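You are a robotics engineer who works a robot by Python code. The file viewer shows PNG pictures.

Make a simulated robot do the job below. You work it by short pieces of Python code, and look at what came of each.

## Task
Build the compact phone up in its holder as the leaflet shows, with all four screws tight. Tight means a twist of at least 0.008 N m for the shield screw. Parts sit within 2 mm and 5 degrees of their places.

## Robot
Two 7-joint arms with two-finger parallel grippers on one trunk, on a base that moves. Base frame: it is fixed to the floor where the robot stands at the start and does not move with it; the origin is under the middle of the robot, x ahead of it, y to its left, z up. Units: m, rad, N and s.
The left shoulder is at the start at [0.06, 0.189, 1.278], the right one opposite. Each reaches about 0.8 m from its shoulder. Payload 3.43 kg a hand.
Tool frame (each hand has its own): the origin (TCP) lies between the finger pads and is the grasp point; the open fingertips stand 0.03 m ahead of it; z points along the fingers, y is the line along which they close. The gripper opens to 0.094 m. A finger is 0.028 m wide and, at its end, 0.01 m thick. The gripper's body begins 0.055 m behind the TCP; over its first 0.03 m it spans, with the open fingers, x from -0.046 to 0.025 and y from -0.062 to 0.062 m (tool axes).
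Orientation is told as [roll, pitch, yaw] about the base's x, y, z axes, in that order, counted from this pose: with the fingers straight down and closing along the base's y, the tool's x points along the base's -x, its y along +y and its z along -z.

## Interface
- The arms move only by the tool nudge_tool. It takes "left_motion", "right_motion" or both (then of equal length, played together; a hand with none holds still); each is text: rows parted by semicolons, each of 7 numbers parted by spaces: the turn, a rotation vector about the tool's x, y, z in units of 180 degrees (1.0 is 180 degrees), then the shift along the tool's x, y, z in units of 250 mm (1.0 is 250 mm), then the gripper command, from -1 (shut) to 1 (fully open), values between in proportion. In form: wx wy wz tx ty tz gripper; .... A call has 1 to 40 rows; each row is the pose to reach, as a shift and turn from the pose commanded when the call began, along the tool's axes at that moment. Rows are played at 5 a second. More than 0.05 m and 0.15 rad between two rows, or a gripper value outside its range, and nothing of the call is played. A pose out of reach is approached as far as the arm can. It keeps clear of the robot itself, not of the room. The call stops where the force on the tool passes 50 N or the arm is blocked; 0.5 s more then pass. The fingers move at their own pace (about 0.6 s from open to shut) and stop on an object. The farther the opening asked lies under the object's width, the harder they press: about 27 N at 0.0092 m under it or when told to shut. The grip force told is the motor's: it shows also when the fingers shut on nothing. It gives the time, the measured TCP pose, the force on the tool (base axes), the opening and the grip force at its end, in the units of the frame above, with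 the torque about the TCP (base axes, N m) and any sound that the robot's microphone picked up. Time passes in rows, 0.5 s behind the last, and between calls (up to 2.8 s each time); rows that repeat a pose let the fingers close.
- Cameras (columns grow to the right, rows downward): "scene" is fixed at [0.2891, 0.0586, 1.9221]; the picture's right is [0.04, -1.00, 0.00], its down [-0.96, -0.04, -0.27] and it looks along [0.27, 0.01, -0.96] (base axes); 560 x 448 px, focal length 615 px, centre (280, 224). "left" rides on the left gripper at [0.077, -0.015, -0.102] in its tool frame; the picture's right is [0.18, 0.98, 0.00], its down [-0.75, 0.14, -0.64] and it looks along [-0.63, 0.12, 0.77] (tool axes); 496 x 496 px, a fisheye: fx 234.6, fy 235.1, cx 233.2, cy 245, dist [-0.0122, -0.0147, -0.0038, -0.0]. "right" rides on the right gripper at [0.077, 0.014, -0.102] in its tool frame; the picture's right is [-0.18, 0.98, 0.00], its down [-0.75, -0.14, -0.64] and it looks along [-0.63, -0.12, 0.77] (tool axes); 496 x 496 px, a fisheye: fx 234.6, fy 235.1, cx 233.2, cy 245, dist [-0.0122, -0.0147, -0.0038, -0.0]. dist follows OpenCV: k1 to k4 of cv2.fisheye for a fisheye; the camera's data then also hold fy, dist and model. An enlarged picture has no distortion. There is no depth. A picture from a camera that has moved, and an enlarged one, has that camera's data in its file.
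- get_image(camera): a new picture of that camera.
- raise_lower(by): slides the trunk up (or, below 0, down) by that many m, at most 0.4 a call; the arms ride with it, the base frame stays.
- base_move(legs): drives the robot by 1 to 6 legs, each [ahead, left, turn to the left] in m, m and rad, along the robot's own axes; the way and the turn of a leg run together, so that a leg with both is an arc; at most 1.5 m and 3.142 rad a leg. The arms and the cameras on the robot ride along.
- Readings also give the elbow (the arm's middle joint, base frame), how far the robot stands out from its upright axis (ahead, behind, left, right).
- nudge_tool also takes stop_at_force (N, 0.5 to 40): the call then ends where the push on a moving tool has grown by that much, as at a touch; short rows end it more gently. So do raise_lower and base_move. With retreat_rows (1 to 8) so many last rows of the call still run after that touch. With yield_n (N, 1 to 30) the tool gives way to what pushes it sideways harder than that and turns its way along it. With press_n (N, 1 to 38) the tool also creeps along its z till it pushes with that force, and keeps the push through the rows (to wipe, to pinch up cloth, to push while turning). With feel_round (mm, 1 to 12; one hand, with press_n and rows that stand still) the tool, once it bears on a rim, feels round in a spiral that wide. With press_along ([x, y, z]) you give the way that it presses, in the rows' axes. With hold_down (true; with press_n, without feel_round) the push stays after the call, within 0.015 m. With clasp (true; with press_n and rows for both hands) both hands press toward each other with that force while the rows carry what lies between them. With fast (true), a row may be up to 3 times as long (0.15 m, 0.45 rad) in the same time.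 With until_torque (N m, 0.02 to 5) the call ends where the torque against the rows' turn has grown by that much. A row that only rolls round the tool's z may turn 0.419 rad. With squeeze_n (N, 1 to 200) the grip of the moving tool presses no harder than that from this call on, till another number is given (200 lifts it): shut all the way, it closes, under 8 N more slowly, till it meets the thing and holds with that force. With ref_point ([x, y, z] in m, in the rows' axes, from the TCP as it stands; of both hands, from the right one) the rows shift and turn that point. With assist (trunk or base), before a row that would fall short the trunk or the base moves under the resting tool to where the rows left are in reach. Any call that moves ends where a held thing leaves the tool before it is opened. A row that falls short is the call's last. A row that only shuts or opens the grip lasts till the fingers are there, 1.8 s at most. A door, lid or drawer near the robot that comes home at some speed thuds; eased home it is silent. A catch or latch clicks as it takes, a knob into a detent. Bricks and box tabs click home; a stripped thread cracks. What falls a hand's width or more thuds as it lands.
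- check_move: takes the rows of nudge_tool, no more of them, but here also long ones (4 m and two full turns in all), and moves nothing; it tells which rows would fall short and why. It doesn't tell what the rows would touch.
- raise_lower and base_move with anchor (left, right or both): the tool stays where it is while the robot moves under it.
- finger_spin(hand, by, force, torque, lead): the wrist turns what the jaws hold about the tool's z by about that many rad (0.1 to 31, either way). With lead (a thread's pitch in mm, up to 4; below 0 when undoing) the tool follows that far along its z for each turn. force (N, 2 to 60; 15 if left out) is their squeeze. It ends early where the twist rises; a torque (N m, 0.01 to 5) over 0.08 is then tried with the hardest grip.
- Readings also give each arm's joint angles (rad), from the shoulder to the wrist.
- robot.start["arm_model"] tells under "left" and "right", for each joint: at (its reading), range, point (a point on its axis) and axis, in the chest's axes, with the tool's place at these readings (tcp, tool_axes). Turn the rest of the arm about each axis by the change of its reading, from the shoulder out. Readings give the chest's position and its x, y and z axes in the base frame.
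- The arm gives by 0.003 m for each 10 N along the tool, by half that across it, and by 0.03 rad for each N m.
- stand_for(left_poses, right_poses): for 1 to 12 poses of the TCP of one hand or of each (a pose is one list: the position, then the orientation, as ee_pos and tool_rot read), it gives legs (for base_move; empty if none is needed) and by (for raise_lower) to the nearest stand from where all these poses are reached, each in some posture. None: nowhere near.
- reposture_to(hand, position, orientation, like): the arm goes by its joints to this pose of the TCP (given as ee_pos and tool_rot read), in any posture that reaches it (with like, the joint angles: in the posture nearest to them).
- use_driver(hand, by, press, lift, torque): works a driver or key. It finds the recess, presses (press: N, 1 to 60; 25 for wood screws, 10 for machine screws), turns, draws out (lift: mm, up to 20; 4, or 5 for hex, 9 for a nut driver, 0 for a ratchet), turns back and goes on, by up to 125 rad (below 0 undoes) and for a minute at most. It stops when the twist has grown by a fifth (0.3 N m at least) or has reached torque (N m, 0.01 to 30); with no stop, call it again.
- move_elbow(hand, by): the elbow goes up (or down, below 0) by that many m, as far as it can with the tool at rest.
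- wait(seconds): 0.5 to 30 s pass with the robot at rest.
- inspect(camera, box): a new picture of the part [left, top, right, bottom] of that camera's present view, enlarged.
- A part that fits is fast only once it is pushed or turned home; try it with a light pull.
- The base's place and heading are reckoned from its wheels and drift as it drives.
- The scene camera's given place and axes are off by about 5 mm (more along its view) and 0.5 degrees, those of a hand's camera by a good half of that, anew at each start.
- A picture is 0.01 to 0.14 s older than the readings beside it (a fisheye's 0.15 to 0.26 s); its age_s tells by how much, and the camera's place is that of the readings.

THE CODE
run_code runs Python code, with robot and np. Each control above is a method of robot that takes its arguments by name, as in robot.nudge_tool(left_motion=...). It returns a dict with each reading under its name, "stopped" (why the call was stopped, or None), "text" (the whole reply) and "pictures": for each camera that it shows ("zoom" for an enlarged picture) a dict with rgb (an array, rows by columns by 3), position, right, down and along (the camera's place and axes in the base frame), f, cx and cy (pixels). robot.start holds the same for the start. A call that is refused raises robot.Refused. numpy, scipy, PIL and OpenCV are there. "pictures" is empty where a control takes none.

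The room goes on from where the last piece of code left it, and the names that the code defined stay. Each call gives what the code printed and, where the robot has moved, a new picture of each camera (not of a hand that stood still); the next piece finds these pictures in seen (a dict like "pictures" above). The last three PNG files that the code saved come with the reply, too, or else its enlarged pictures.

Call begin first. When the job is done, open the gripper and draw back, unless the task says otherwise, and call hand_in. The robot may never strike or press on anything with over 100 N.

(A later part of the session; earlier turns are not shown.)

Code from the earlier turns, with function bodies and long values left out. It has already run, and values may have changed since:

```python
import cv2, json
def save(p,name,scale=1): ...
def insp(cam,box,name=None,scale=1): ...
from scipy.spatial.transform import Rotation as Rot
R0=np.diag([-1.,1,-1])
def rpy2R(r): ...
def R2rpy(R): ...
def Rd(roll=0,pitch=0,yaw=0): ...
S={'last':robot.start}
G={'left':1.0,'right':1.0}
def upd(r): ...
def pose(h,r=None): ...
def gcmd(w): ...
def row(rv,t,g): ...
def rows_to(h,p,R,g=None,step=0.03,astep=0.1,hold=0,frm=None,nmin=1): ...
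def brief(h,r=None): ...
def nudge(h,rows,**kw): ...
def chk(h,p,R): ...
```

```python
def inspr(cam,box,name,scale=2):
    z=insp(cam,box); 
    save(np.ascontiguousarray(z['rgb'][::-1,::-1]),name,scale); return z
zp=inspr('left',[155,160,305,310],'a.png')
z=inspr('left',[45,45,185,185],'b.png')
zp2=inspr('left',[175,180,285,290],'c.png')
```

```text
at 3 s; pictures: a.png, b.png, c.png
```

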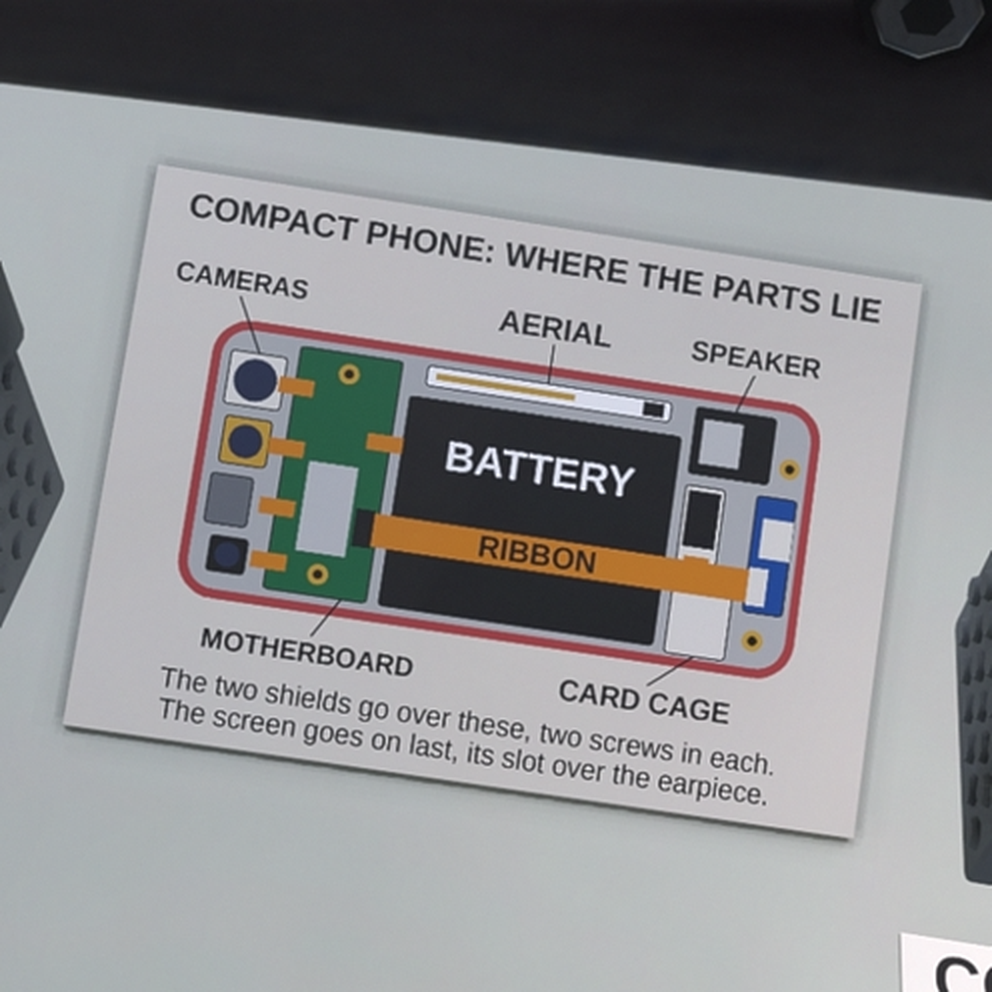

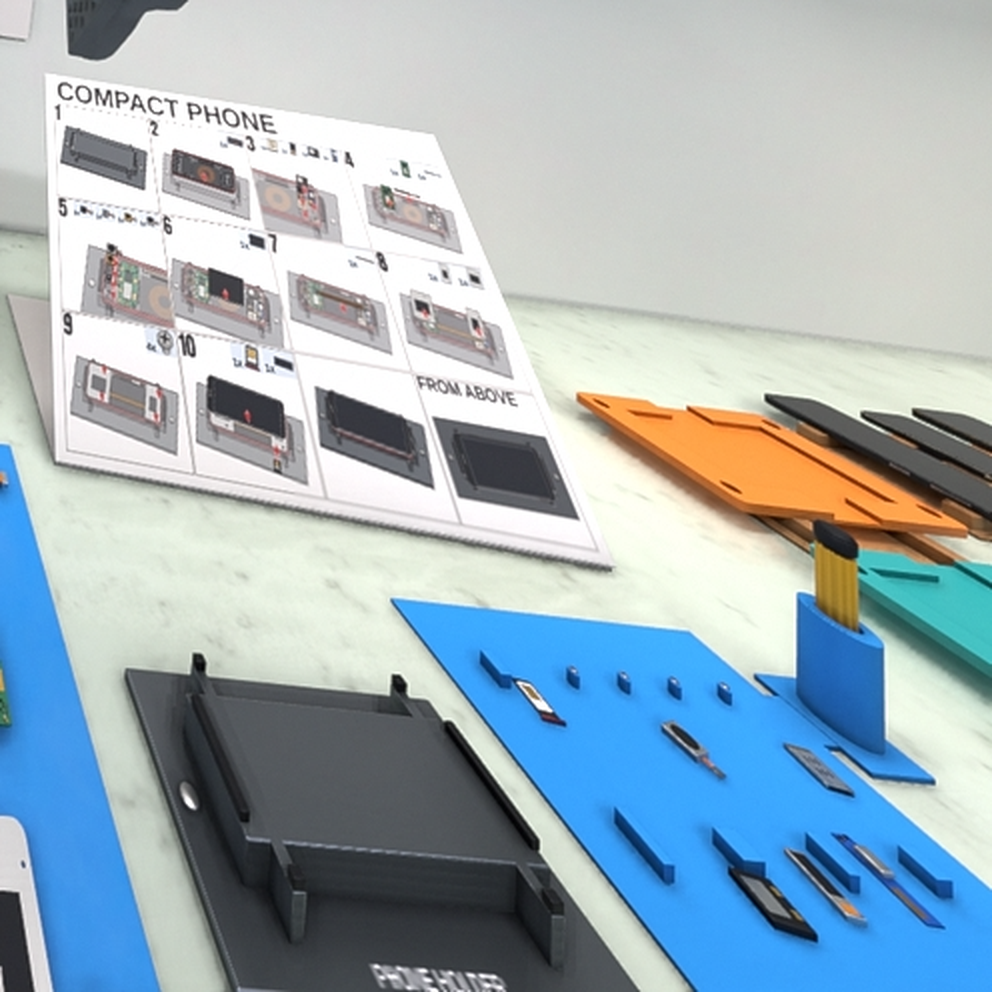

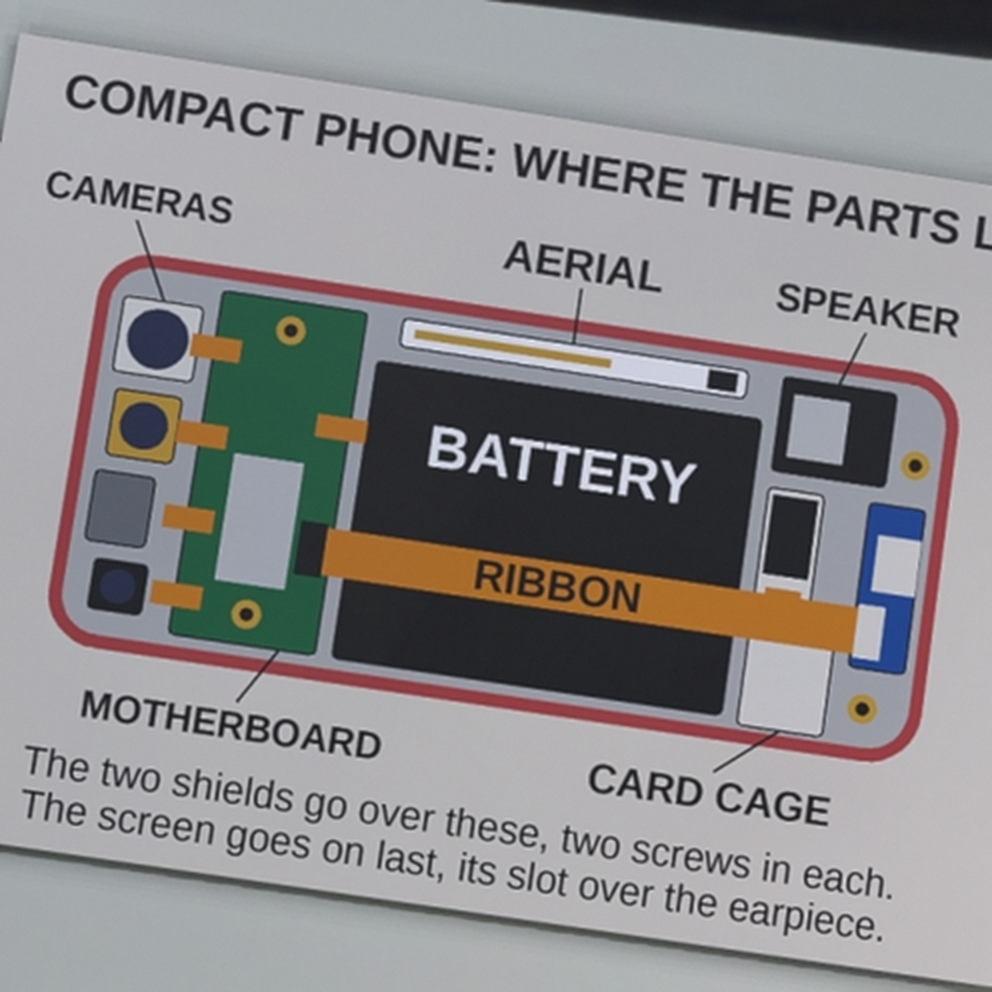

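```python
def camR(c): return np.stack([c['right'],c['down'],c['along']],1)
def ray_c(c,uv):
    u,v=uv
    x=(u-c['cx'])/c['f']; y=(v-c['cy'])/c.get('fy',c['f'])
    if c.get('model')=='fisheye':
        td=np.hypot(x,y); th=td; k=c['dist']
        for _ in range(20): th=td/(1+k[0]*th**2+k[1]*th**4+k[2]*th**6+k[3]*th**8)
        s=np.sin(th)/max(td,1e-9); d=np.array([x*s,y*s,np.cos(th)])
    else: d=np.array([x,y,1.])
    return d/np.linalg.norm(d)
def ray(c,uv): return camR(c)@ray_c(c,uv)
def proj(c,P):
    P=np.asarray(P,float); q=(P-c['position'])@camR(c)
    if c.get('model')=='fisheye':
        r=np.hypot(q[...,0],q[...,1]); th=np.arctan2(r,q[...,2]); k=c['dist']
        td=th*(1+k[0]*th**2+k[1]*th**4+k[2]*th**6+k[3]*th**8); s=td/np.maximum(r,1e-12)
        return np.stack([c['cx']+c['f']*q[...,0]*s,c['cy']+c['fy']*q[...,1]*s],-1)
    return np.stack([c['cx']+c['f']*q[...,0]/q[...,2],c['cy']+c.get('fy',c['f'])*q[...,1]/q[...,2]],-1)
def onz(c,uv,z):
    d=ray(c,uv); return c['position']+d*(z-c['position'][2])/d[2]
def tri(obs):
    A=np.zeros((3,3)); b=np.zeros(3)
    for c,uv in obs:
        d=ray(c,uv); M=np.eye(3)-np.outer(d,d); A+=M; b+=M@c['position']
    P=np.linalg.solve(A,b)
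    return P,[float(np.linalg.norm(np.cross(P-c['position'],ray(c,uv)))) for c,uv in obs]
sc=robot.start['pictures']['scene']
print({k:v for k,v in z.items() if k!='rgb'})
def fl(u,v): return (496-u/2,496-v/2)
print(tri([(sc,(382.7,166)),(z,fl(391,599))]))
print(tri([(sc,(495,173.5)),(z,fl(690,632))]))
print(tri([(sc,(272,182)),(z,fl(125,669))]))
print(tri([(sc,(533,174.5)),(z,fl(836,530))]))
```

```text
{'position': array([0.3499, 0.3082, 1.1949]), 'right': array([ 0.0698,  0.9864, -0.149 ]), 'down': array([-0.0722,  0.154 ,  0.9854]), 'along': array([ 0.995 , -0.0581,  0.082 ]), 'f': 256.9, 'cx': 550.6, 'cy': 550.6, 'age_s': 0.206}
(array([ 0.725 , -0.1277,  0.7923]), [0.009206918977618765, 0.009207201959828973])
(array([ 0.7165, -0.3441,  0.7964]), [0.009502928071407866, 0.009503239069408106])
(array([0.6857, 0.0863, 0.7856]), [0.009041029498766751, 0.009041149656194993])
(array([ 0.6739, -0.3697,  0.9097]), [0.009150326182050672, 0.00915056450536222])
at 3 s; pictures: none, as the robot has not moved
```

```python
for n,uv in dict(shell=(163,133),screen=(153,171),batt=(139,214),shA=(182,218),shB=(219,220),cup=(240,238),mb=(226,180),aer=(220,155),rib=(229,133),holder=(317,206),drv=(512,193),twz=(465,272),sim=(405,188),cam=(444,197)).items():
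    print(n,onz(sc,uv,0.79))
L=[[0.78,0.29,0.82,0,0,0],[0.70,0.31,0.82,0,0,0],[0.61,0.33,0.82,0,0,0],[0.64,0,0.84,0,0,0],[0.64,0,0.84,0,0,-1.57],[0.78,0.29,0.95,0,0,0],[0.78,0.16,0.82,0,0,0]]
Rr=[[0.68,-0.37,0.9,0,0,0],[0.68,-0.37,1.05,0,0,0],[0.52,-0.28,0.82,0,0,0],[0.64,0.06,0.84,0,0,0],[0.64,0.06,0.84,0,0,1.57],[0.64,0.06,0.95,0,0,0]]
r=robot.stand_for(left_poses=L,right_poses=Rr); print(r['text'])
```

```text
shell [0.7858 0.3136 0.79  ]
screen [0.7046 0.3255 0.79  ]
batt [0.6158 0.3437 0.79  ]
shA [0.6114 0.2605 0.79  ]
shB [0.6105 0.1894 0.79  ]
cup [0.5767 0.1471 0.79  ]
mb [0.6921 0.1814 0.79  ]
aer [0.7438 0.1968 0.79  ]
rib [0.7915 0.1821 0.79  ]
holder [0.6467 0.0027 0.79  ]
drv [ 0.6894 -0.3743  0.79  ]
twz [ 0.5294 -0.2773  0.79  ]
sim [ 0.6907 -0.1672  0.79  ]
cam [ 0.6756 -0.2423  0.79  ]
legs: [[0.3, 0.0, 0.0]]
by: -0.1
at 3 s; pictures: scene
```

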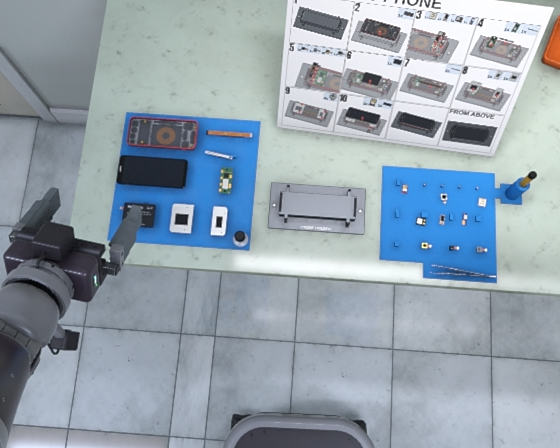

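```python
r=nudge('left',rows_to('left',[0.32,0.42,1.10],Rd(0,0,0),hold=1)); brief('left')
REF={}
for n,b in dict(shell=[115,100,208,175],rib=[180,115,273,190],holder=[262,165,372,253],sm1=[380,162,473,236],sm2=[410,210,503,284],sm3=[452,155,545,229],bat=[110,175,203,249],sh=[170,180,263,254],scr=[108,135,201,209],mb=[180,145,273,219]).items():
    REF[n]=insp('scene',b)
AM=robot.start['arm_model']
def fk(h,q,full=False):
    m=AM[h]; T=np.eye(4); pts=[]
    for i in range(7):
        a=np.array(m['axis'][i]); a/=np.linalg.norm(a); p=np.array(m['point'][i])
        pts.append(T[:3,:3]@p+T[:3,3])
        Ri=Rot.from_rotvec(a*(q[i]-m['at'][i])).as_matrix(); Ti=np.eye(4); Ti[:3,:3]=Ri; Ti[:3,3]=p-Ri@p
        T=T@Ti
    P=T[:3,:3]@np.array(m['tcp'])+T[:3,3]; R=T[:3,:3]@np.array(m['tool_axes']).T
    return (P,R,pts) if full else (P,R)
from scipy.optimize import least_squares
def ik(h,p,R,chest,q0=None,marg=0.03):
    rg=np.array(AM[h]['range']); q0=np.array(AM[h]['at'] if q0 is None else q0)
    q0=np.clip(q0,rg[:,0]+marg+1e-3,rg[:,1]-marg-1e-3)
    def f(q):
        P,Rq=fk(h,q); return np.r_[P+chest-p,0.2*Rot.from_matrix(Rq@R.T).as_rotvec(),1e-4*(q-q0)]
    s=least_squares(f,q0,bounds=(rg[:,0]+marg,rg[:,1]-marg),max_nfev=60)
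    return s.x,np.linalg.norm(s.fun[:6])
r=S['last']; print(fk('left',r['left_joint angles'])[0]+r['chest position'],r['left_ee_pos'])
for bx in (0.2,0.24,0.28):
  for cz in (1.08,1.18):
    ch=np.array([bx,0,cz])
    print(bx,cz,[round(ik('left',np.array(l[:3]),rpy2R(l[3:]),ch)[1],3) for l in L],[round(ik('right',np.array(l[:3]),rpy2R(l[3:]),ch)[1],3) for l in Rr])
```

```text
left t=6.0 p [0.3174 0.4187 1.0999] rpy [-0.17  0.23  0.23] F [-0.1, 0.1, 0.4] w 0.094 gf 0.1 stopped None
[0.3174 0.4196 1.1021] [0.3174, 0.4187, 1.0999]
0.2 1.08 [np.float64(0.0), np.float64(0.0), np.float64(0.0), np.float64(0.0), np.float64(0.0), np.float64(0.017), np.float64(0.0)] [np.float64(0.0), np.float64(0.026), np.float64(0.0), np.float64(0.0), np.float64(0.0), np.float64(0.0)]
0.2 1.18 [np.float64(0.0), np.float64(0.0), np.float64(0.0), np.float64(0.0), np.float64(0.0), np.float64(0.0), np.float64(0.0)] [np.float64(0.0), np.float64(0.0), np.float64(0.0), np.float64(0.0), np.float64(0.0), np.float64(0.0)]
0.24 1.08 [np.float64(0.0), np.float64(0.0), np.float64(0.0), np.float64(0.0), np.float64(0.0), np.float64(0.003), np.float64(0.0)] [np.float64(0.0), np.float64(0.018), np.float64(0.0), np.float64(0.0), np.float64(0.0), np.float64(0.0)]
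0.24 1.18 [np.float64(0.0), np.float64(0.0), np.float64(0.0), np.float64(0.0), np.float64(0.0), np.float64(0.0), np.float64(0.0)] [np.float64(0.0), np.float64(0.0), np.float64(0.0), np.float64(0.0), np.float64(0.0), np.float64(0.0)]
0.28 1.08 [np.float64(0.0), np.float64(0.0), np.float64(0.0), np.float64(0.0), np.float64(0.0), np.float64(0.0), np.float64(0.0)] [np.float64(0.0), np.float64(0.01), np.float64(0.0), np.float64(0.0), np.float64(0.0), np.float64(0.0)]
0.28 1.18 [np.float64(0.0), np.float64(0.0), np.float64(0.0), np.float64(0.0), np.float64(0.0), np.float64(0.0), np.float64(0.0)] [np.float64(0.0), np.float64(0.0), np.float64(0.0), np.float64(0.0), np.float64(0.0), np.float64(0.0)]
at 6 s; pictures: scene, left, 038_zoom.png, 039_zoom.png, 040_zoom.png
```

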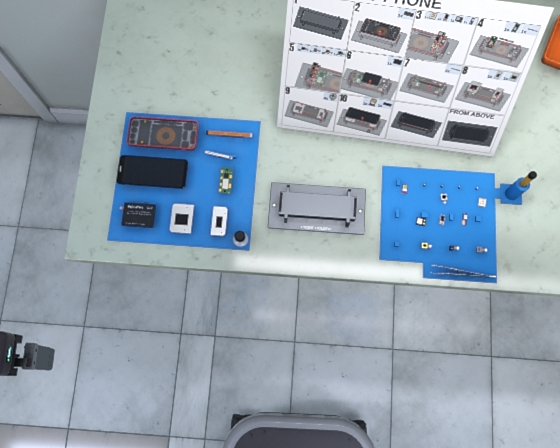

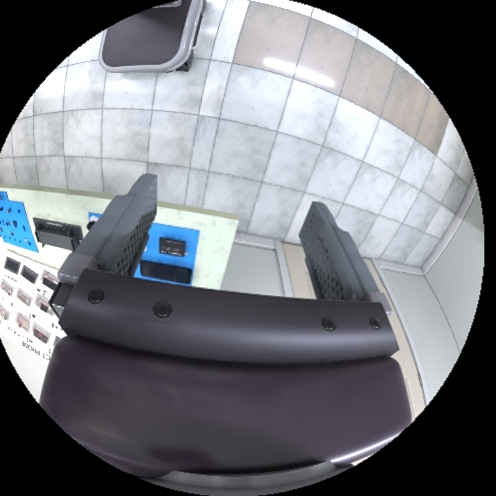

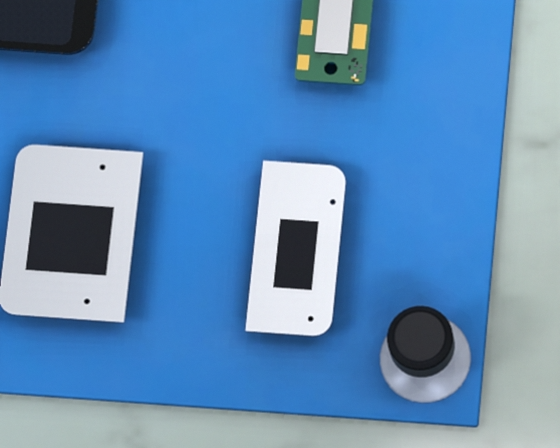

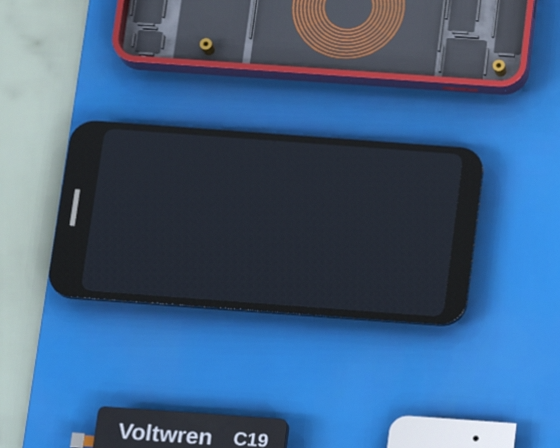

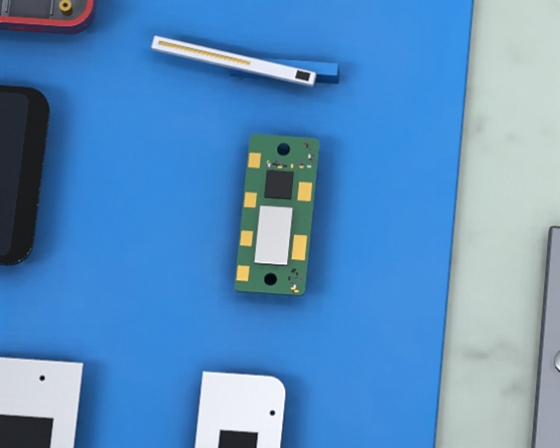

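```python
r=nudge('right',rows_to('right',[0.32,-0.42,1.10],Rd(0,0,0),hold=1)); brief('right')
r=upd(robot.base_move(legs=[[0.24,0,0]])); print(r['stopped'],r['robot x, y, heading'])
r=upd(robot.raise_lower(by=-0.1)); print(r['text'])
```

```text
right t=7.8 p [ 0.3194 -0.4186  1.1016] rpy [ 0.06  0.06 -0.06] F [-0.1, 0.3, -0.1] w 0.0942 gf 0.1 stopped None
None [0.2393, 0.0001, -0.003]
time: 11.3
left_ee_pos: [0.5607, 0.4197, 0.9996]
left_tool_rot: [-0.004, 0.005, 0.004]
left_force: [0.8, 0.6, -0.3]
left_wrist_torque: [0.01, 0.04, -0.02]
left_gripper_width: 0.094
left_gripper_force: 0.1
left_joint angles: [0.73, 0.504, 0.098, 2.075, 0.0, 0.468, -0.726]
left_elbow: [0.4448, 0.3203, 1.4304]
right_ee_pos: [0.5589, -0.4177, 1.0015]
right_tool_rot: [0.0, 0.002, -0.003]
right_force: [0.1, 1.0, 0.1]
right_wrist_torque: [0.05, 0.0, 0.01]
right_gripper_width: 0.0942
right_gripper_force: 0.0
right_joint angles: [0.728, 0.33, 0.405, 1.901, -0.002, 0.508, -0.726]
right_elbow: [0.4354, -0.3103, 1.4267]
trunk travel left (down, up): [-0.752, 0.238]
robot x, y, heading: [0.2393, 0.0001, -0.003]
stands out: [0.375, 0.246, 0.482, 0.481]
chest position: [0.2427, -0.0004, 1.1808]
chest axes: [[1.0, -0.001, -0.001], [0.001, 1.0, -0.0001], [0.001, 0.0001, 1.0]]
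at 11 s; pictures: scene, right, left
```

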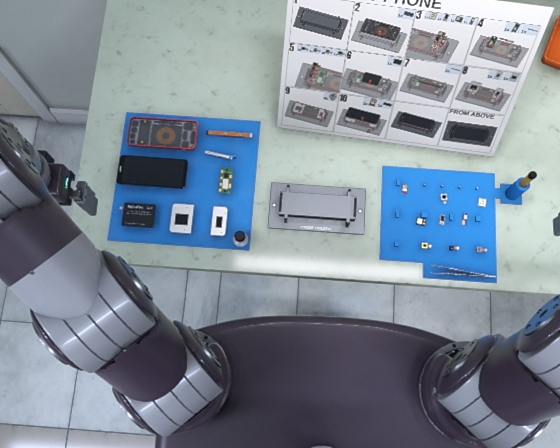

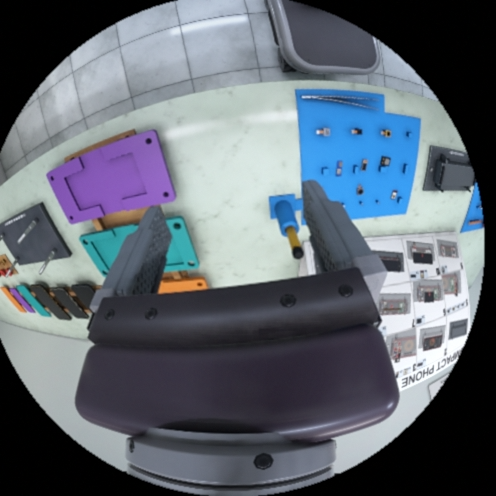

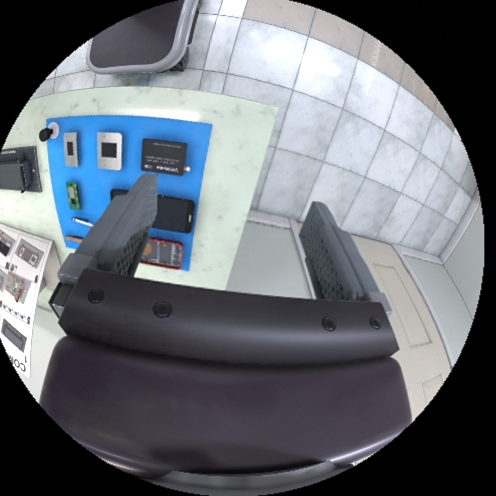

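```python
C={h:list(pose(h)) for h in ('left','right')}
LOG={'left':[],'right':[]}
def path_rows(h,wps,step=0.03,astep=0.1,hold=1):
    p0,Rc=C[h]; rows=[]; pp,Rp=p0,Rc; g0=G[h]
    for w in wps:
        p=np.array(w[0],float); R=w[1] if len(w)>1 and w[1] is not None else Rp
        g=w[2] if len(w)>2 and w[2] is not None else g0
        st=w[3] if len(w)>3 else step
        rv=Rot.from_matrix(Rp.T@R).as_rotvec()
        n=int(max(1,np.ceil(np.linalg.norm(p-pp)/st-1e-9),np.ceil(np.linalg.norm(rv)/astep)))
        for i in range(1,n+1):
            pi=pp+(p-pp)*i/n; Ri=Rp@Rot.from_rotvec(rv*i/n).as_matrix()
            rows.append((pi,Ri,g0+(g-g0)*i/n))
        pp,Rp,g0=p,R,g
    return rows+[rows[-1]]*hold
def enc(h,rows):
    p0,Rc=C[h]
    return [row(Rot.from_matrix(Rc.T@R).as_rotvec(),Rc.T@(p-p0),g) for p,R,g in rows]
def play(h,rows,check=True,quiet=False,**kw):
    for k in range(0,len(rows),40):
        ch=rows[k:k+40]; e=enc(h,ch)
        if check:
            t=robot.check_move(**{h+'_motion':';'.join(e)})['text']
            if 'every row is in reach' not in t: raise RuntimeError(t)
        r=nudge(h,e,**kw)
        extra=[l for l in r['text'].split('\n') if not l.startswith(('time','left_','right_','trunk','robot x','stands','chest'))]
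        if extra: print('NOTE',extra)
        if r['stopped'] or 'press_n' in kw or 'yield_n' in kw:
            C[h]=list(pose(h,r)); LOG[h]=[]; G[h]=ch[-1][2]; print('resync',r['stopped']); brief(h); return r
        C[h]=[ch[-1][0].copy(),ch[-1][1].copy()]; G[h]=ch[-1][2]
    pm,Rm=pose(h,r); LOG[h].append((C[h][0].copy(),C[h][1].copy(),pm,Rm))
    if not quiet: print(h,'at',C[h][0],np.degrees(R2rpy(C[h][1])).round(1),'err mm',((pm-C[h][0])*1e3).round(1),'deg',np.degrees(Rot.from_matrix(Rm@C[h][1].T).as_rotvec()).round(2),'F',r[h+'_force'],'w',r[h+'_gripper_width'],'gf',r[h+'_gripper_force'])
    return r
def go(h,p=None,R=None,w=None,step=0.03,hold=1,**kw):
    p=C[h][0] if p is None else p
    return play(h,path_rows(h,[(p,R,None if w is None else gcmd(w))],step=step,hold=hold),**kw)
def rel(h,d,**kw): return go(h,C[h][0]+np.array(d),**kw)
go('right',[0.60,-0.24,0.93],Rd(0,0,0))
pics=[]
for d in [(0,0,0),(0.001,0,0),(-0.001,0,0),(0,0.01,0),(0,-0.01,0),(0,0,0.01),(0,0,-0.01),(0.0003,0,0),(-0.0003,0,0)]:
    r=rel('right',d,hold=2); pics.append(insp('right',[190,120,275,205]))
print(r['text'])
g0=np.float32(pics[0]['rgb'].mean(2))
for p_ in pics: print(np.round(cv2.phaseCorrelate(g0,np.float32(p_['rgb'].mean(2)))[0],2),p_['f'],p_['position'])
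save(pics[0],'a.png')
```

```text
NOTE ["right joints allow a turn about the tool's z of: [3.142, -2.793]"]
right at [ 0.6  -0.24  0.93] [ 0.  0. -0.] err mm [ 0.1 -1.6 -0.4] deg [ 0.    0.11 -0.06] F [-0.3, -0.4, 0.6] w 0.0942 gf 0.1
NOTE ["right joints allow a turn about the tool's z of: [3.142, -2.793]"]
right at [ 0.6  -0.24  0.93] [ 0.  0. -0.] err mm [ 0.1 -1.7 -0.4] deg [ 0.    0.11 -0.17] F [-0.2, -0.1, -0.4] w 0.0942 gf 0.2
NOTE ["right joints allow a turn about the tool's z of: [3.142, -2.793]"]
right at [ 0.601 -0.24   0.93 ] [ 0.  0. -0.] err mm [ 0.3 -1.5 -0.9] deg [ 0.    0.11 -0.17] F [0.9, -0.3, 0.2] w 0.0942 gf 0.0
NOTE ["right joints allow a turn about the tool's z of: [3.142, -2.793]"]
right at [ 0.6  -0.24  0.93] [ 0.  0. -0.] err mm [ 1.3 -1.4 -0.9] deg [ 0.    0.11 -0.17] F [-0.2, 0.7, -0.2] w 0.0942 gf 0.0
NOTE ["right joints allow a turn about the tool's z of: [3.142, -2.793]"]
right at [ 0.6  -0.23  0.93] [ 0.  0. -0.] err mm [ 0.7 -1.7 -0.6] deg [-0.11  0.11 -0.06] F [0.0, 0.9, -0.7] w 0.0942 gf 0.1
NOTE ["right joints allow a turn about the tool's z of: [3.142, -2.793]"]
right at [ 0.6  -0.24  0.93] [ 0.  0. -0.] err mm [-0.3 -2.4 -0.3] deg [ 0.    0.11 -0.17] F [0.2, -0.3, 0.0] w 0.0942 gf 0.1
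NOTE ["right joints allow a turn about the tool's z of: [3.142, -2.793]"]
right at [ 0.6  -0.24  0.94] [ 0.  0. -0.] err mm [ 1.5 -1.5  0.9] deg [ 0.    0.11 -0.17] F [-0.9, 0.8, 0.5] w 0.0942 gf 0.0
NOTE ["right joints allow a turn about the tool's z of: [3.142, -2.793]"]
right at [ 0.6  -0.24  0.93] [ 0.  0. -0.] err mm [-0.5 -1.9  0. ] deg [ 0.    0.11 -0.17] F [-0.2, 0.0, 0.4] w 0.0942 gf 0.0
NOTE ["right joints allow a turn about the tool's z of: [3.142, -2.793]"]
right at [ 0.6003 -0.24    0.93  ] [ 0.  0. -0.] err mm [-0.8 -1.9  0.1] deg [ 0.    0.11 -0.17] F [-0.6, 1.0, 0.0] w 0.0942 gf 0.1
NOTE ["right joints allow a turn about the tool's z of: [3.142, -2.793]"]
right at [ 0.6  -0.24  0.93] [ 0.  0. -0.] err mm [-0.5 -1.9  0. ] deg [ 0.    0.11 -0.17] F [-0.2, -0.1, -0.7] w 0.0942 gf 0.1
time: 20.2
left_ee_pos: [0.561, 0.4211, 0.9987]
left_tool_rot: [-0.004, 0.005, 0.004]
left_force: [-0.6, -0.8, -0.3]
left_mean force: [-0.2, 0.36, 0.33]
left_wrist_torque: [-0.01, 0.01, 0.01]
left_gripper_width: 0.094
left_gripper_force: 0.0
left_joint angles: [0.73, 0.504, 0.099, 2.077, 0.0, 0.466, -0.726]
left_elbow: [0.4488, 0.3203, 1.4303]
right_ee_pos: [0.5995, -0.2419, 0.93]
right_tool_rot: [0.0, 0.002, -0.003]
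right_force: [-0.2, -0.1, -0.7]
right_mean force: [-0.03, 0.39, 0.47]
right_wrist_torque: [-0.03, 0.03, 0.01]
right_gripper_width: 0.0942
right_gripper_force: 0.1
right_joint angles: [0.176, 0.393, 0.564, 1.967, -0.002, 0.218, -0.175]
right_elbow: [0.5044, -0.2246, 1.3939]
right joints allow a turn about the tool's z of: [3.142, -2.793]
trunk travel left (down, up): [-0.752, 0.238]
robot x, y, heading: [0.2393, 0.0001, -0.003]
stands out: [0.405, 0.246, 0.482, 0.303]
chest position: [0.2428, 0.0008, 1.1819]
chest axes: [[1.0, -0.001, -0.0013], [0.001, 1.0, -0.0005], [0.0013, 0.0005, 1.0]]
[-0. -0.] 1158.0 [ 0.5228 -0.227   1.0322]
[ 1.17 -3.47] 1158.0 [ 0.5241 -0.2262  1.0311]
[-0.53 -1.14] 1158.0 [ 0.5241 -0.2261  1.0311]
[-0.23  0.15] 1158.0 [ 0.523  -0.2169  1.0314]
[-3.88  1.43] 1158.0 [ 0.5226 -0.2273  1.0322]
[-0.72  0.01] 1158.0 [ 0.5226 -0.2276  1.0419]
[-0.01 -0.71] 1158.0 [ 0.5229 -0.2268  1.0311]
[ 3.17 -0.16] 1158.0 [ 0.5229 -0.2268  1.0312]
[ 3.12 -0.01] 1158.0 [ 0.523  -0.2268  1.0312]
at 20 s; pictures: scene, right, a.png
```

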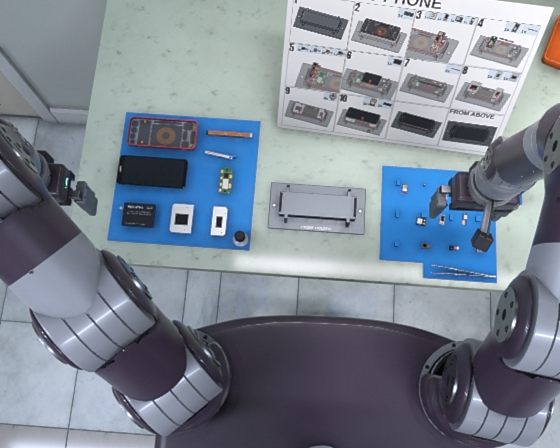

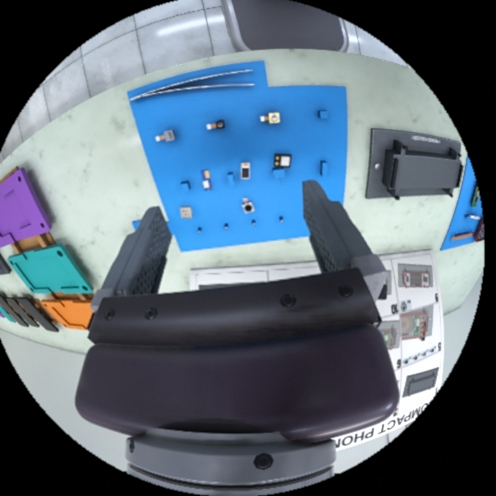

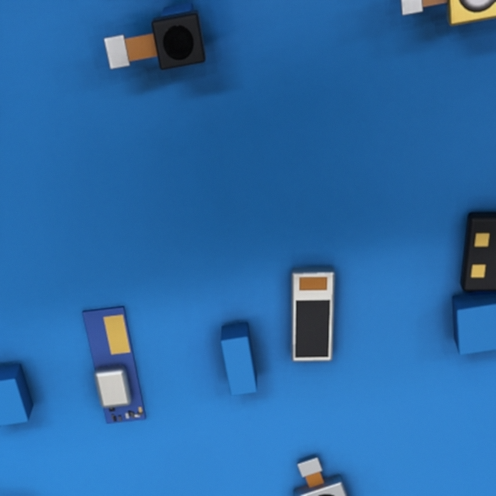

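```python
def gray(p): return np.float32((p['rgb'] if isinstance(p,dict) else p).mean(2))
def tmatch(img,t):
    m=cv2.matchTemplate(img,t,cv2.TM_CCOEFF_NORMED); _,mx,_,(x,y)=cv2.minMaxLoc(m)
    def sub(a,b,c): return 0.5*(a-c)/(a-2*b+c) if (a-2*b+c)!=0 else 0
    dx=sub(*m[y,x-1:x+2]) if 0<x<m.shape[1]-1 else 0; dy=sub(*m[y-1:y+2,x]) if 0<y<m.shape[0]-1 else 0
    return np.array([x+dx,y+dy]),mx
t=gray(pics[0])[255:375,280:350]
for p_ in pics:
    a,m=tmatch(gray(p_),t); print((a-[280,255]).round(2),round(m,3),p_['age_s'])
import builtins
_old_play=play
def play(h,rows,check=True,quiet=False,**kw):
    for k in range(0,len(rows),40):
        ch=rows[k:k+40]; e=enc(h,ch)
        if check:
            t=robot.check_move(**{h+'_motion':';'.join(e)})['text']
            if 'every row is in reach' not in t: raise RuntimeError(t)
        r=nudge(h,e,**kw)
        extra=[l for l in r['text'].split('\n') if not l.startswith(('time','left_','right_','trunk','robot x','stands','chest','right joints allow','left joints allow'))]
        if extra: print('NOTE',extra)
        if r['stopped'] or 'press_n' in kw or 'yield_n' in kw:
            C[h]=list(pose(h,r)); LOG[h]=[]; G[h]=ch[-1][2]; print('resync',r['stopped']); brief(h); return r
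        C[h]=[ch[-1][0].copy(),ch[-1][1].copy()]; G[h]=ch[-1][2]
    pm,Rm=pose(h,r); LOG[h].append((C[h][0].copy(),C[h][1].copy(),pm,Rm))
    if not quiet: print(h,'at',C[h][0],np.degrees(R2rpy(C[h][1])).round(1),'err mm',((pm-C[h][0])*1e3).round(1),'deg',np.degrees(Rot.from_matrix(Rm@C[h][1].T).as_rotvec()).round(2),'F',r.get(h+'_mean force',r[h+'_force']),'w',r[h+'_gripper_width'],'gf',r[h+'_gripper_force'])
    return r
for d in [(0,0,0),(0,0,0),(0.0005,0,0),(0.0005,0,0),(0.0005,0,0),(-0.0005,0,0),(-0.0005,0,0),(-0.0005,0,0),(0,0.0005,0),(0,0.0005,0),(0,0.0005,0),(0,-0.0005,0),(0,-0.0005,0),(0,-0.0005,0)]:
    r=rel('right',d,hold=2,quiet=True); p_=insp('right',[190,120,275,205])
    a,m=tmatch(gray(p_),t); print(C['right'][0],(a-[280,255]).round(2),round(m,3),r['right_joint angles'],r['chest position'])
save(np.zeros((8,8,3),np.uint8),'a.png')
```

```text
[0. 0.] 1.0 0.232
[ 2.11 -3.8 ] 0.989 0.233
[-0.25 -3.5 ] 0.979 0.234
[-48.76   9.13] 0.956 0.235
[-3.79  1.67] 0.987 0.236
[  1.26 -21.3 ] 0.952 0.237
[-0.03 -0.66] 0.993 0.238
[ 2.81 -0.07] 0.995 0.239
[ 2.78 -0.01] 0.994 0.24
[ 0.6  -0.24  0.93] [2.81 0.07] 0.994 [0.176, 0.393, 0.564, 1.967, -0.002, 0.218, -0.175] [0.2428, 0.0008, 1.1819]
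[ 0.6  -0.24  0.93] [2.8  0.09] 0.994 [0.176, 0.393, 0.564, 1.967, -0.002, 0.218, -0.175] [0.2428, 0.0008, 1.1819]
[ 0.6005 -0.24    0.93  ] [ 0.04 -2.1 ] 0.994 [0.175, 0.396, 0.564, 1.963, -0.002, 0.22, -0.173] [0.2429, 0.0008, 1.1819]
[ 0.601 -0.24   0.93 ] [-0.19 -2.85] 0.989 [0.175, 0.396, 0.564, 1.963, -0.002, 0.218, -0.173] [0.2428, 0.0008, 1.1819]
[ 0.6015 -0.24    0.93  ] [ 1.6  -8.55] 0.964 [0.175, 0.398, 0.562, 1.96, 0.0, 0.223, -0.175] [0.2428, 0.0008, 1.1819]
[ 0.601 -0.24   0.93 ] [-0.78 -8.33] 0.979 [0.173, 0.396, 0.562, 1.962, -0.002, 0.223, -0.173] [0.2428, 0.0008, 1.1819]
[ 0.6005 -0.24    0.93  ] [-1.98 -3.28] 0.994 [0.175, 0.394, 0.564, 1.965, 0.0, 0.22, -0.175] [0.2428, 0.0008, 1.1819]
[ 0.6  -0.24  0.93] [ 1.01 -2.67] 0.99 [0.175, 0.394, 0.564, 1.965, -0.002, 0.22, -0.175] [0.2429, 0.0008, 1.1819]
[ 0.6    -0.2395  0.93  ] [-1.01 -2.48] 0.986 [0.173, 0.393, 0.564, 1.965, -0.002, 0.22, -0.173] [0.2428, 0.0008, 1.1819]
[ 0.6   -0.239  0.93 ] [-3.03 -0.54] 0.985 [0.171, 0.394, 0.564, 1.965, -0.002, 0.218, -0.171] [0.2429, 0.0008, 1.1819]
[ 0.6    -0.2385  0.93  ] [-5.16 -0.42] 0.987 [0.171, 0.393, 0.564, 1.967, -0.002, 0.218, -0.169] [0.2428, 0.0008, 1.1819]
[ 0.6   -0.239  0.93 ] [-5.33 -0.31] 0.984 [0.171, 0.393, 0.564, 1.967, -0.002, 0.218, -0.169] [0.2428, 0.0008, 1.1819]
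[ 0.6    -0.2395  0.93  ] [-2.22 -0.83] 0.99 [0.175, 0.394, 0.564, 1.965, 0.0, 0.218, -0.175] [0.2429, 0.0008, 1.1819]
[ 0.6  -0.24  0.93] [ 0.03 -0.45] 0.989 [0.176, 0.393, 0.564, 1.965, 0.0, 0.22, -0.175] [0.2428, 0.0008, 1.1819]
at 30 s; pictures: scene, a.png
```

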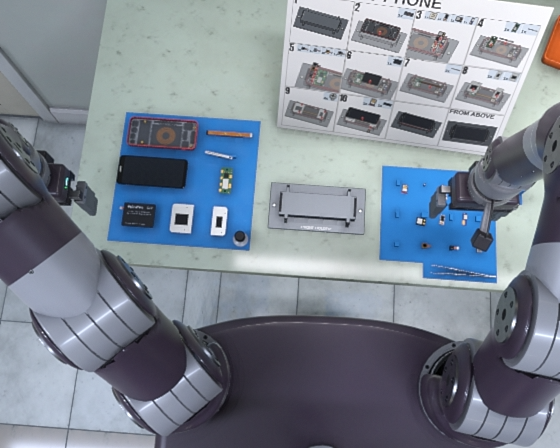

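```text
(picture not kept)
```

```python
go('right',[0.58,-0.16,0.92],Rd(0,0,0))
go('left',[0.56,0.2,0.97],Rd(0,-15,-45))
go('left',[0.58,0.0,0.93],Rd(0,-35,-90))
print(S['last']['left_joint angles'])
def cam(h):
    return robot.get_image(camera=h)['pictures'][h]
CAM={h:None for h in ('left','right')}
def look(h,P,half=42,name=None,scale=2,flip=True,c=None):
    c=c or cam(h); u,v=proj(c,P)
    W,H=(560,448) if h=='scene' else (496,496)
    hx,hy=(half*1.25,half) if h=='scene' else (half,half)
    u=np.clip(u,hx,W-hx); v=np.clip(v,hy,H-hy)
    z=insp(h,[round(u-hx),round(v-hy),round(u+hx),round(v+hy)])
    if name: save(np.ascontiguousarray(z['rgb'][::-1,::-1]) if (flip and h!='scene') else z['rgb'],name,scale)
    return z
z1=look('left',C['right'][0]+[0,0,0.0],60,'a.png')
```

```text
right at [ 0.58 -0.16  0.92] [0. 0. 0.] err mm [ 1.2 -0.5  0.1] deg [-0.34  0.11 -0.11] F [-0.2, -0.4, -0.6] w 0.0942 gf 0.1
left at [0.56 0.2  0.97] [ -0. -15. -45.] err mm [ 0.9 -0.9  0.8] deg [ 0.23 -0.08 -0.03] F [0.5, -0.7, -0.4] w 0.094 gf 0.0
left at [0.58 0.   0.93] [ -0. -35. -90.] err mm [-2.5 -1.7 -0.9] deg [-0.01 -0.09 -0.12] F [0.5, 1.1, 0.1] w 0.094 gf 0.2
[-0.257, 0.014, 1.325, 1.475, 1.351, 0.604, -2.566]
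at 37 s; pictures: scene, right, left, a.png
```

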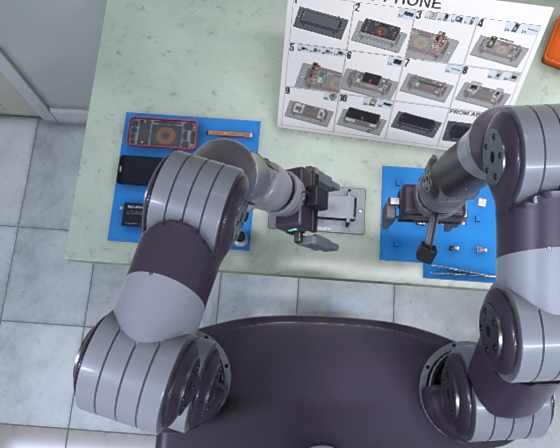

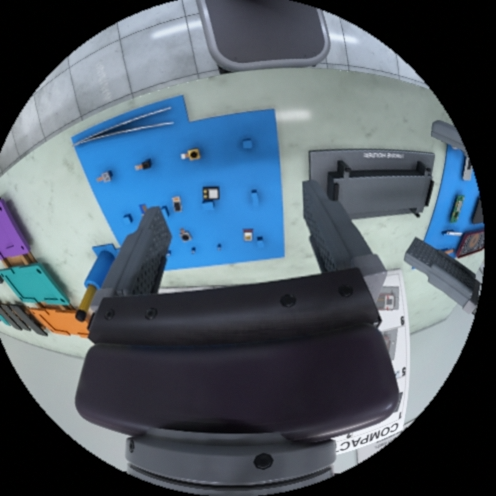

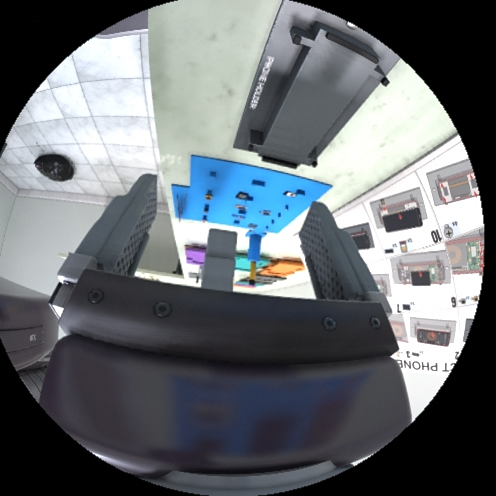

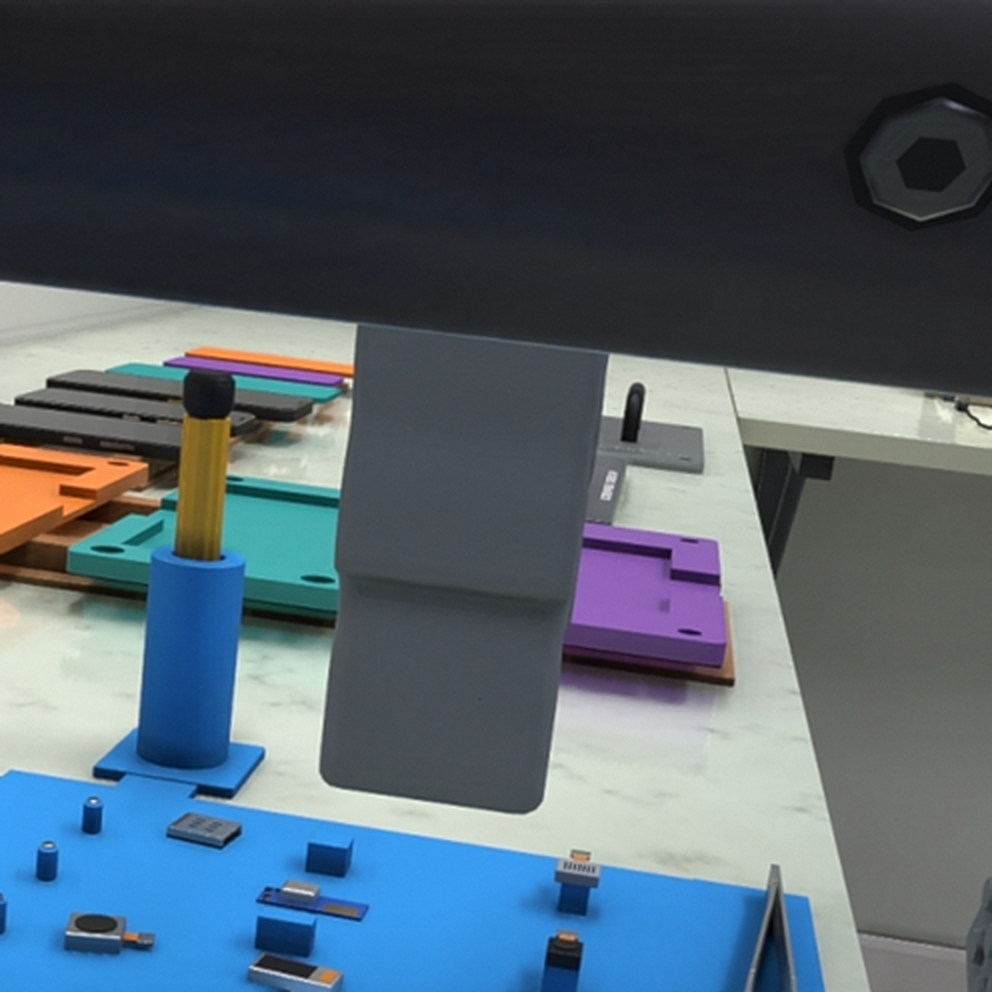

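```python
go('right',[0.58,-0.16,0.92],Rd(0,0,90))
za=look('left',C['right'][0]+[0,0,-0.01],60,'a.png')
go('right',w=0.012,hold=4)
zb=look('left',C['right'][0]+[0,0,-0.01],42,'b.png')
go('right',w=0.0,hold=4)
zc=look('left',C['right'][0]+[0,0,-0.01],42,'c.png')
for z_ in (za,zb,zc): print(z_['f'],z_['cx'],z_['cy'])
```

```text
right at [ 0.58 -0.16  0.92] [ 0.  0. 90.] err mm [-0.3 -0.5 -1.1] deg [0.06 0.34 0.36] F [-0.1, 0.6, -0.1] w 0.0942 gf 0.0
right at [ 0.58 -0.16  0.92] [ 0.  0. 90.] err mm [-0.8 -0.4 -1.2] deg [0.23 0.06 0.3 ] F [0.23, 0.2, 0.02] w 0.0125 gf 0.1
right at [ 0.58 -0.16  0.92] [ 0.  0. 90.] err mm [-0.8 -0.6 -1. ] deg [0.23 0.06 0.3 ] F [-0.04, -0.19, 0.21] w 0.0001 gf 21.5
908.5 313.6 187.4
1336.0 339.5 163.5
1336.0 339.5 163.5
at 44 s; pictures: scene, right, a.png, b.png, c.png
```

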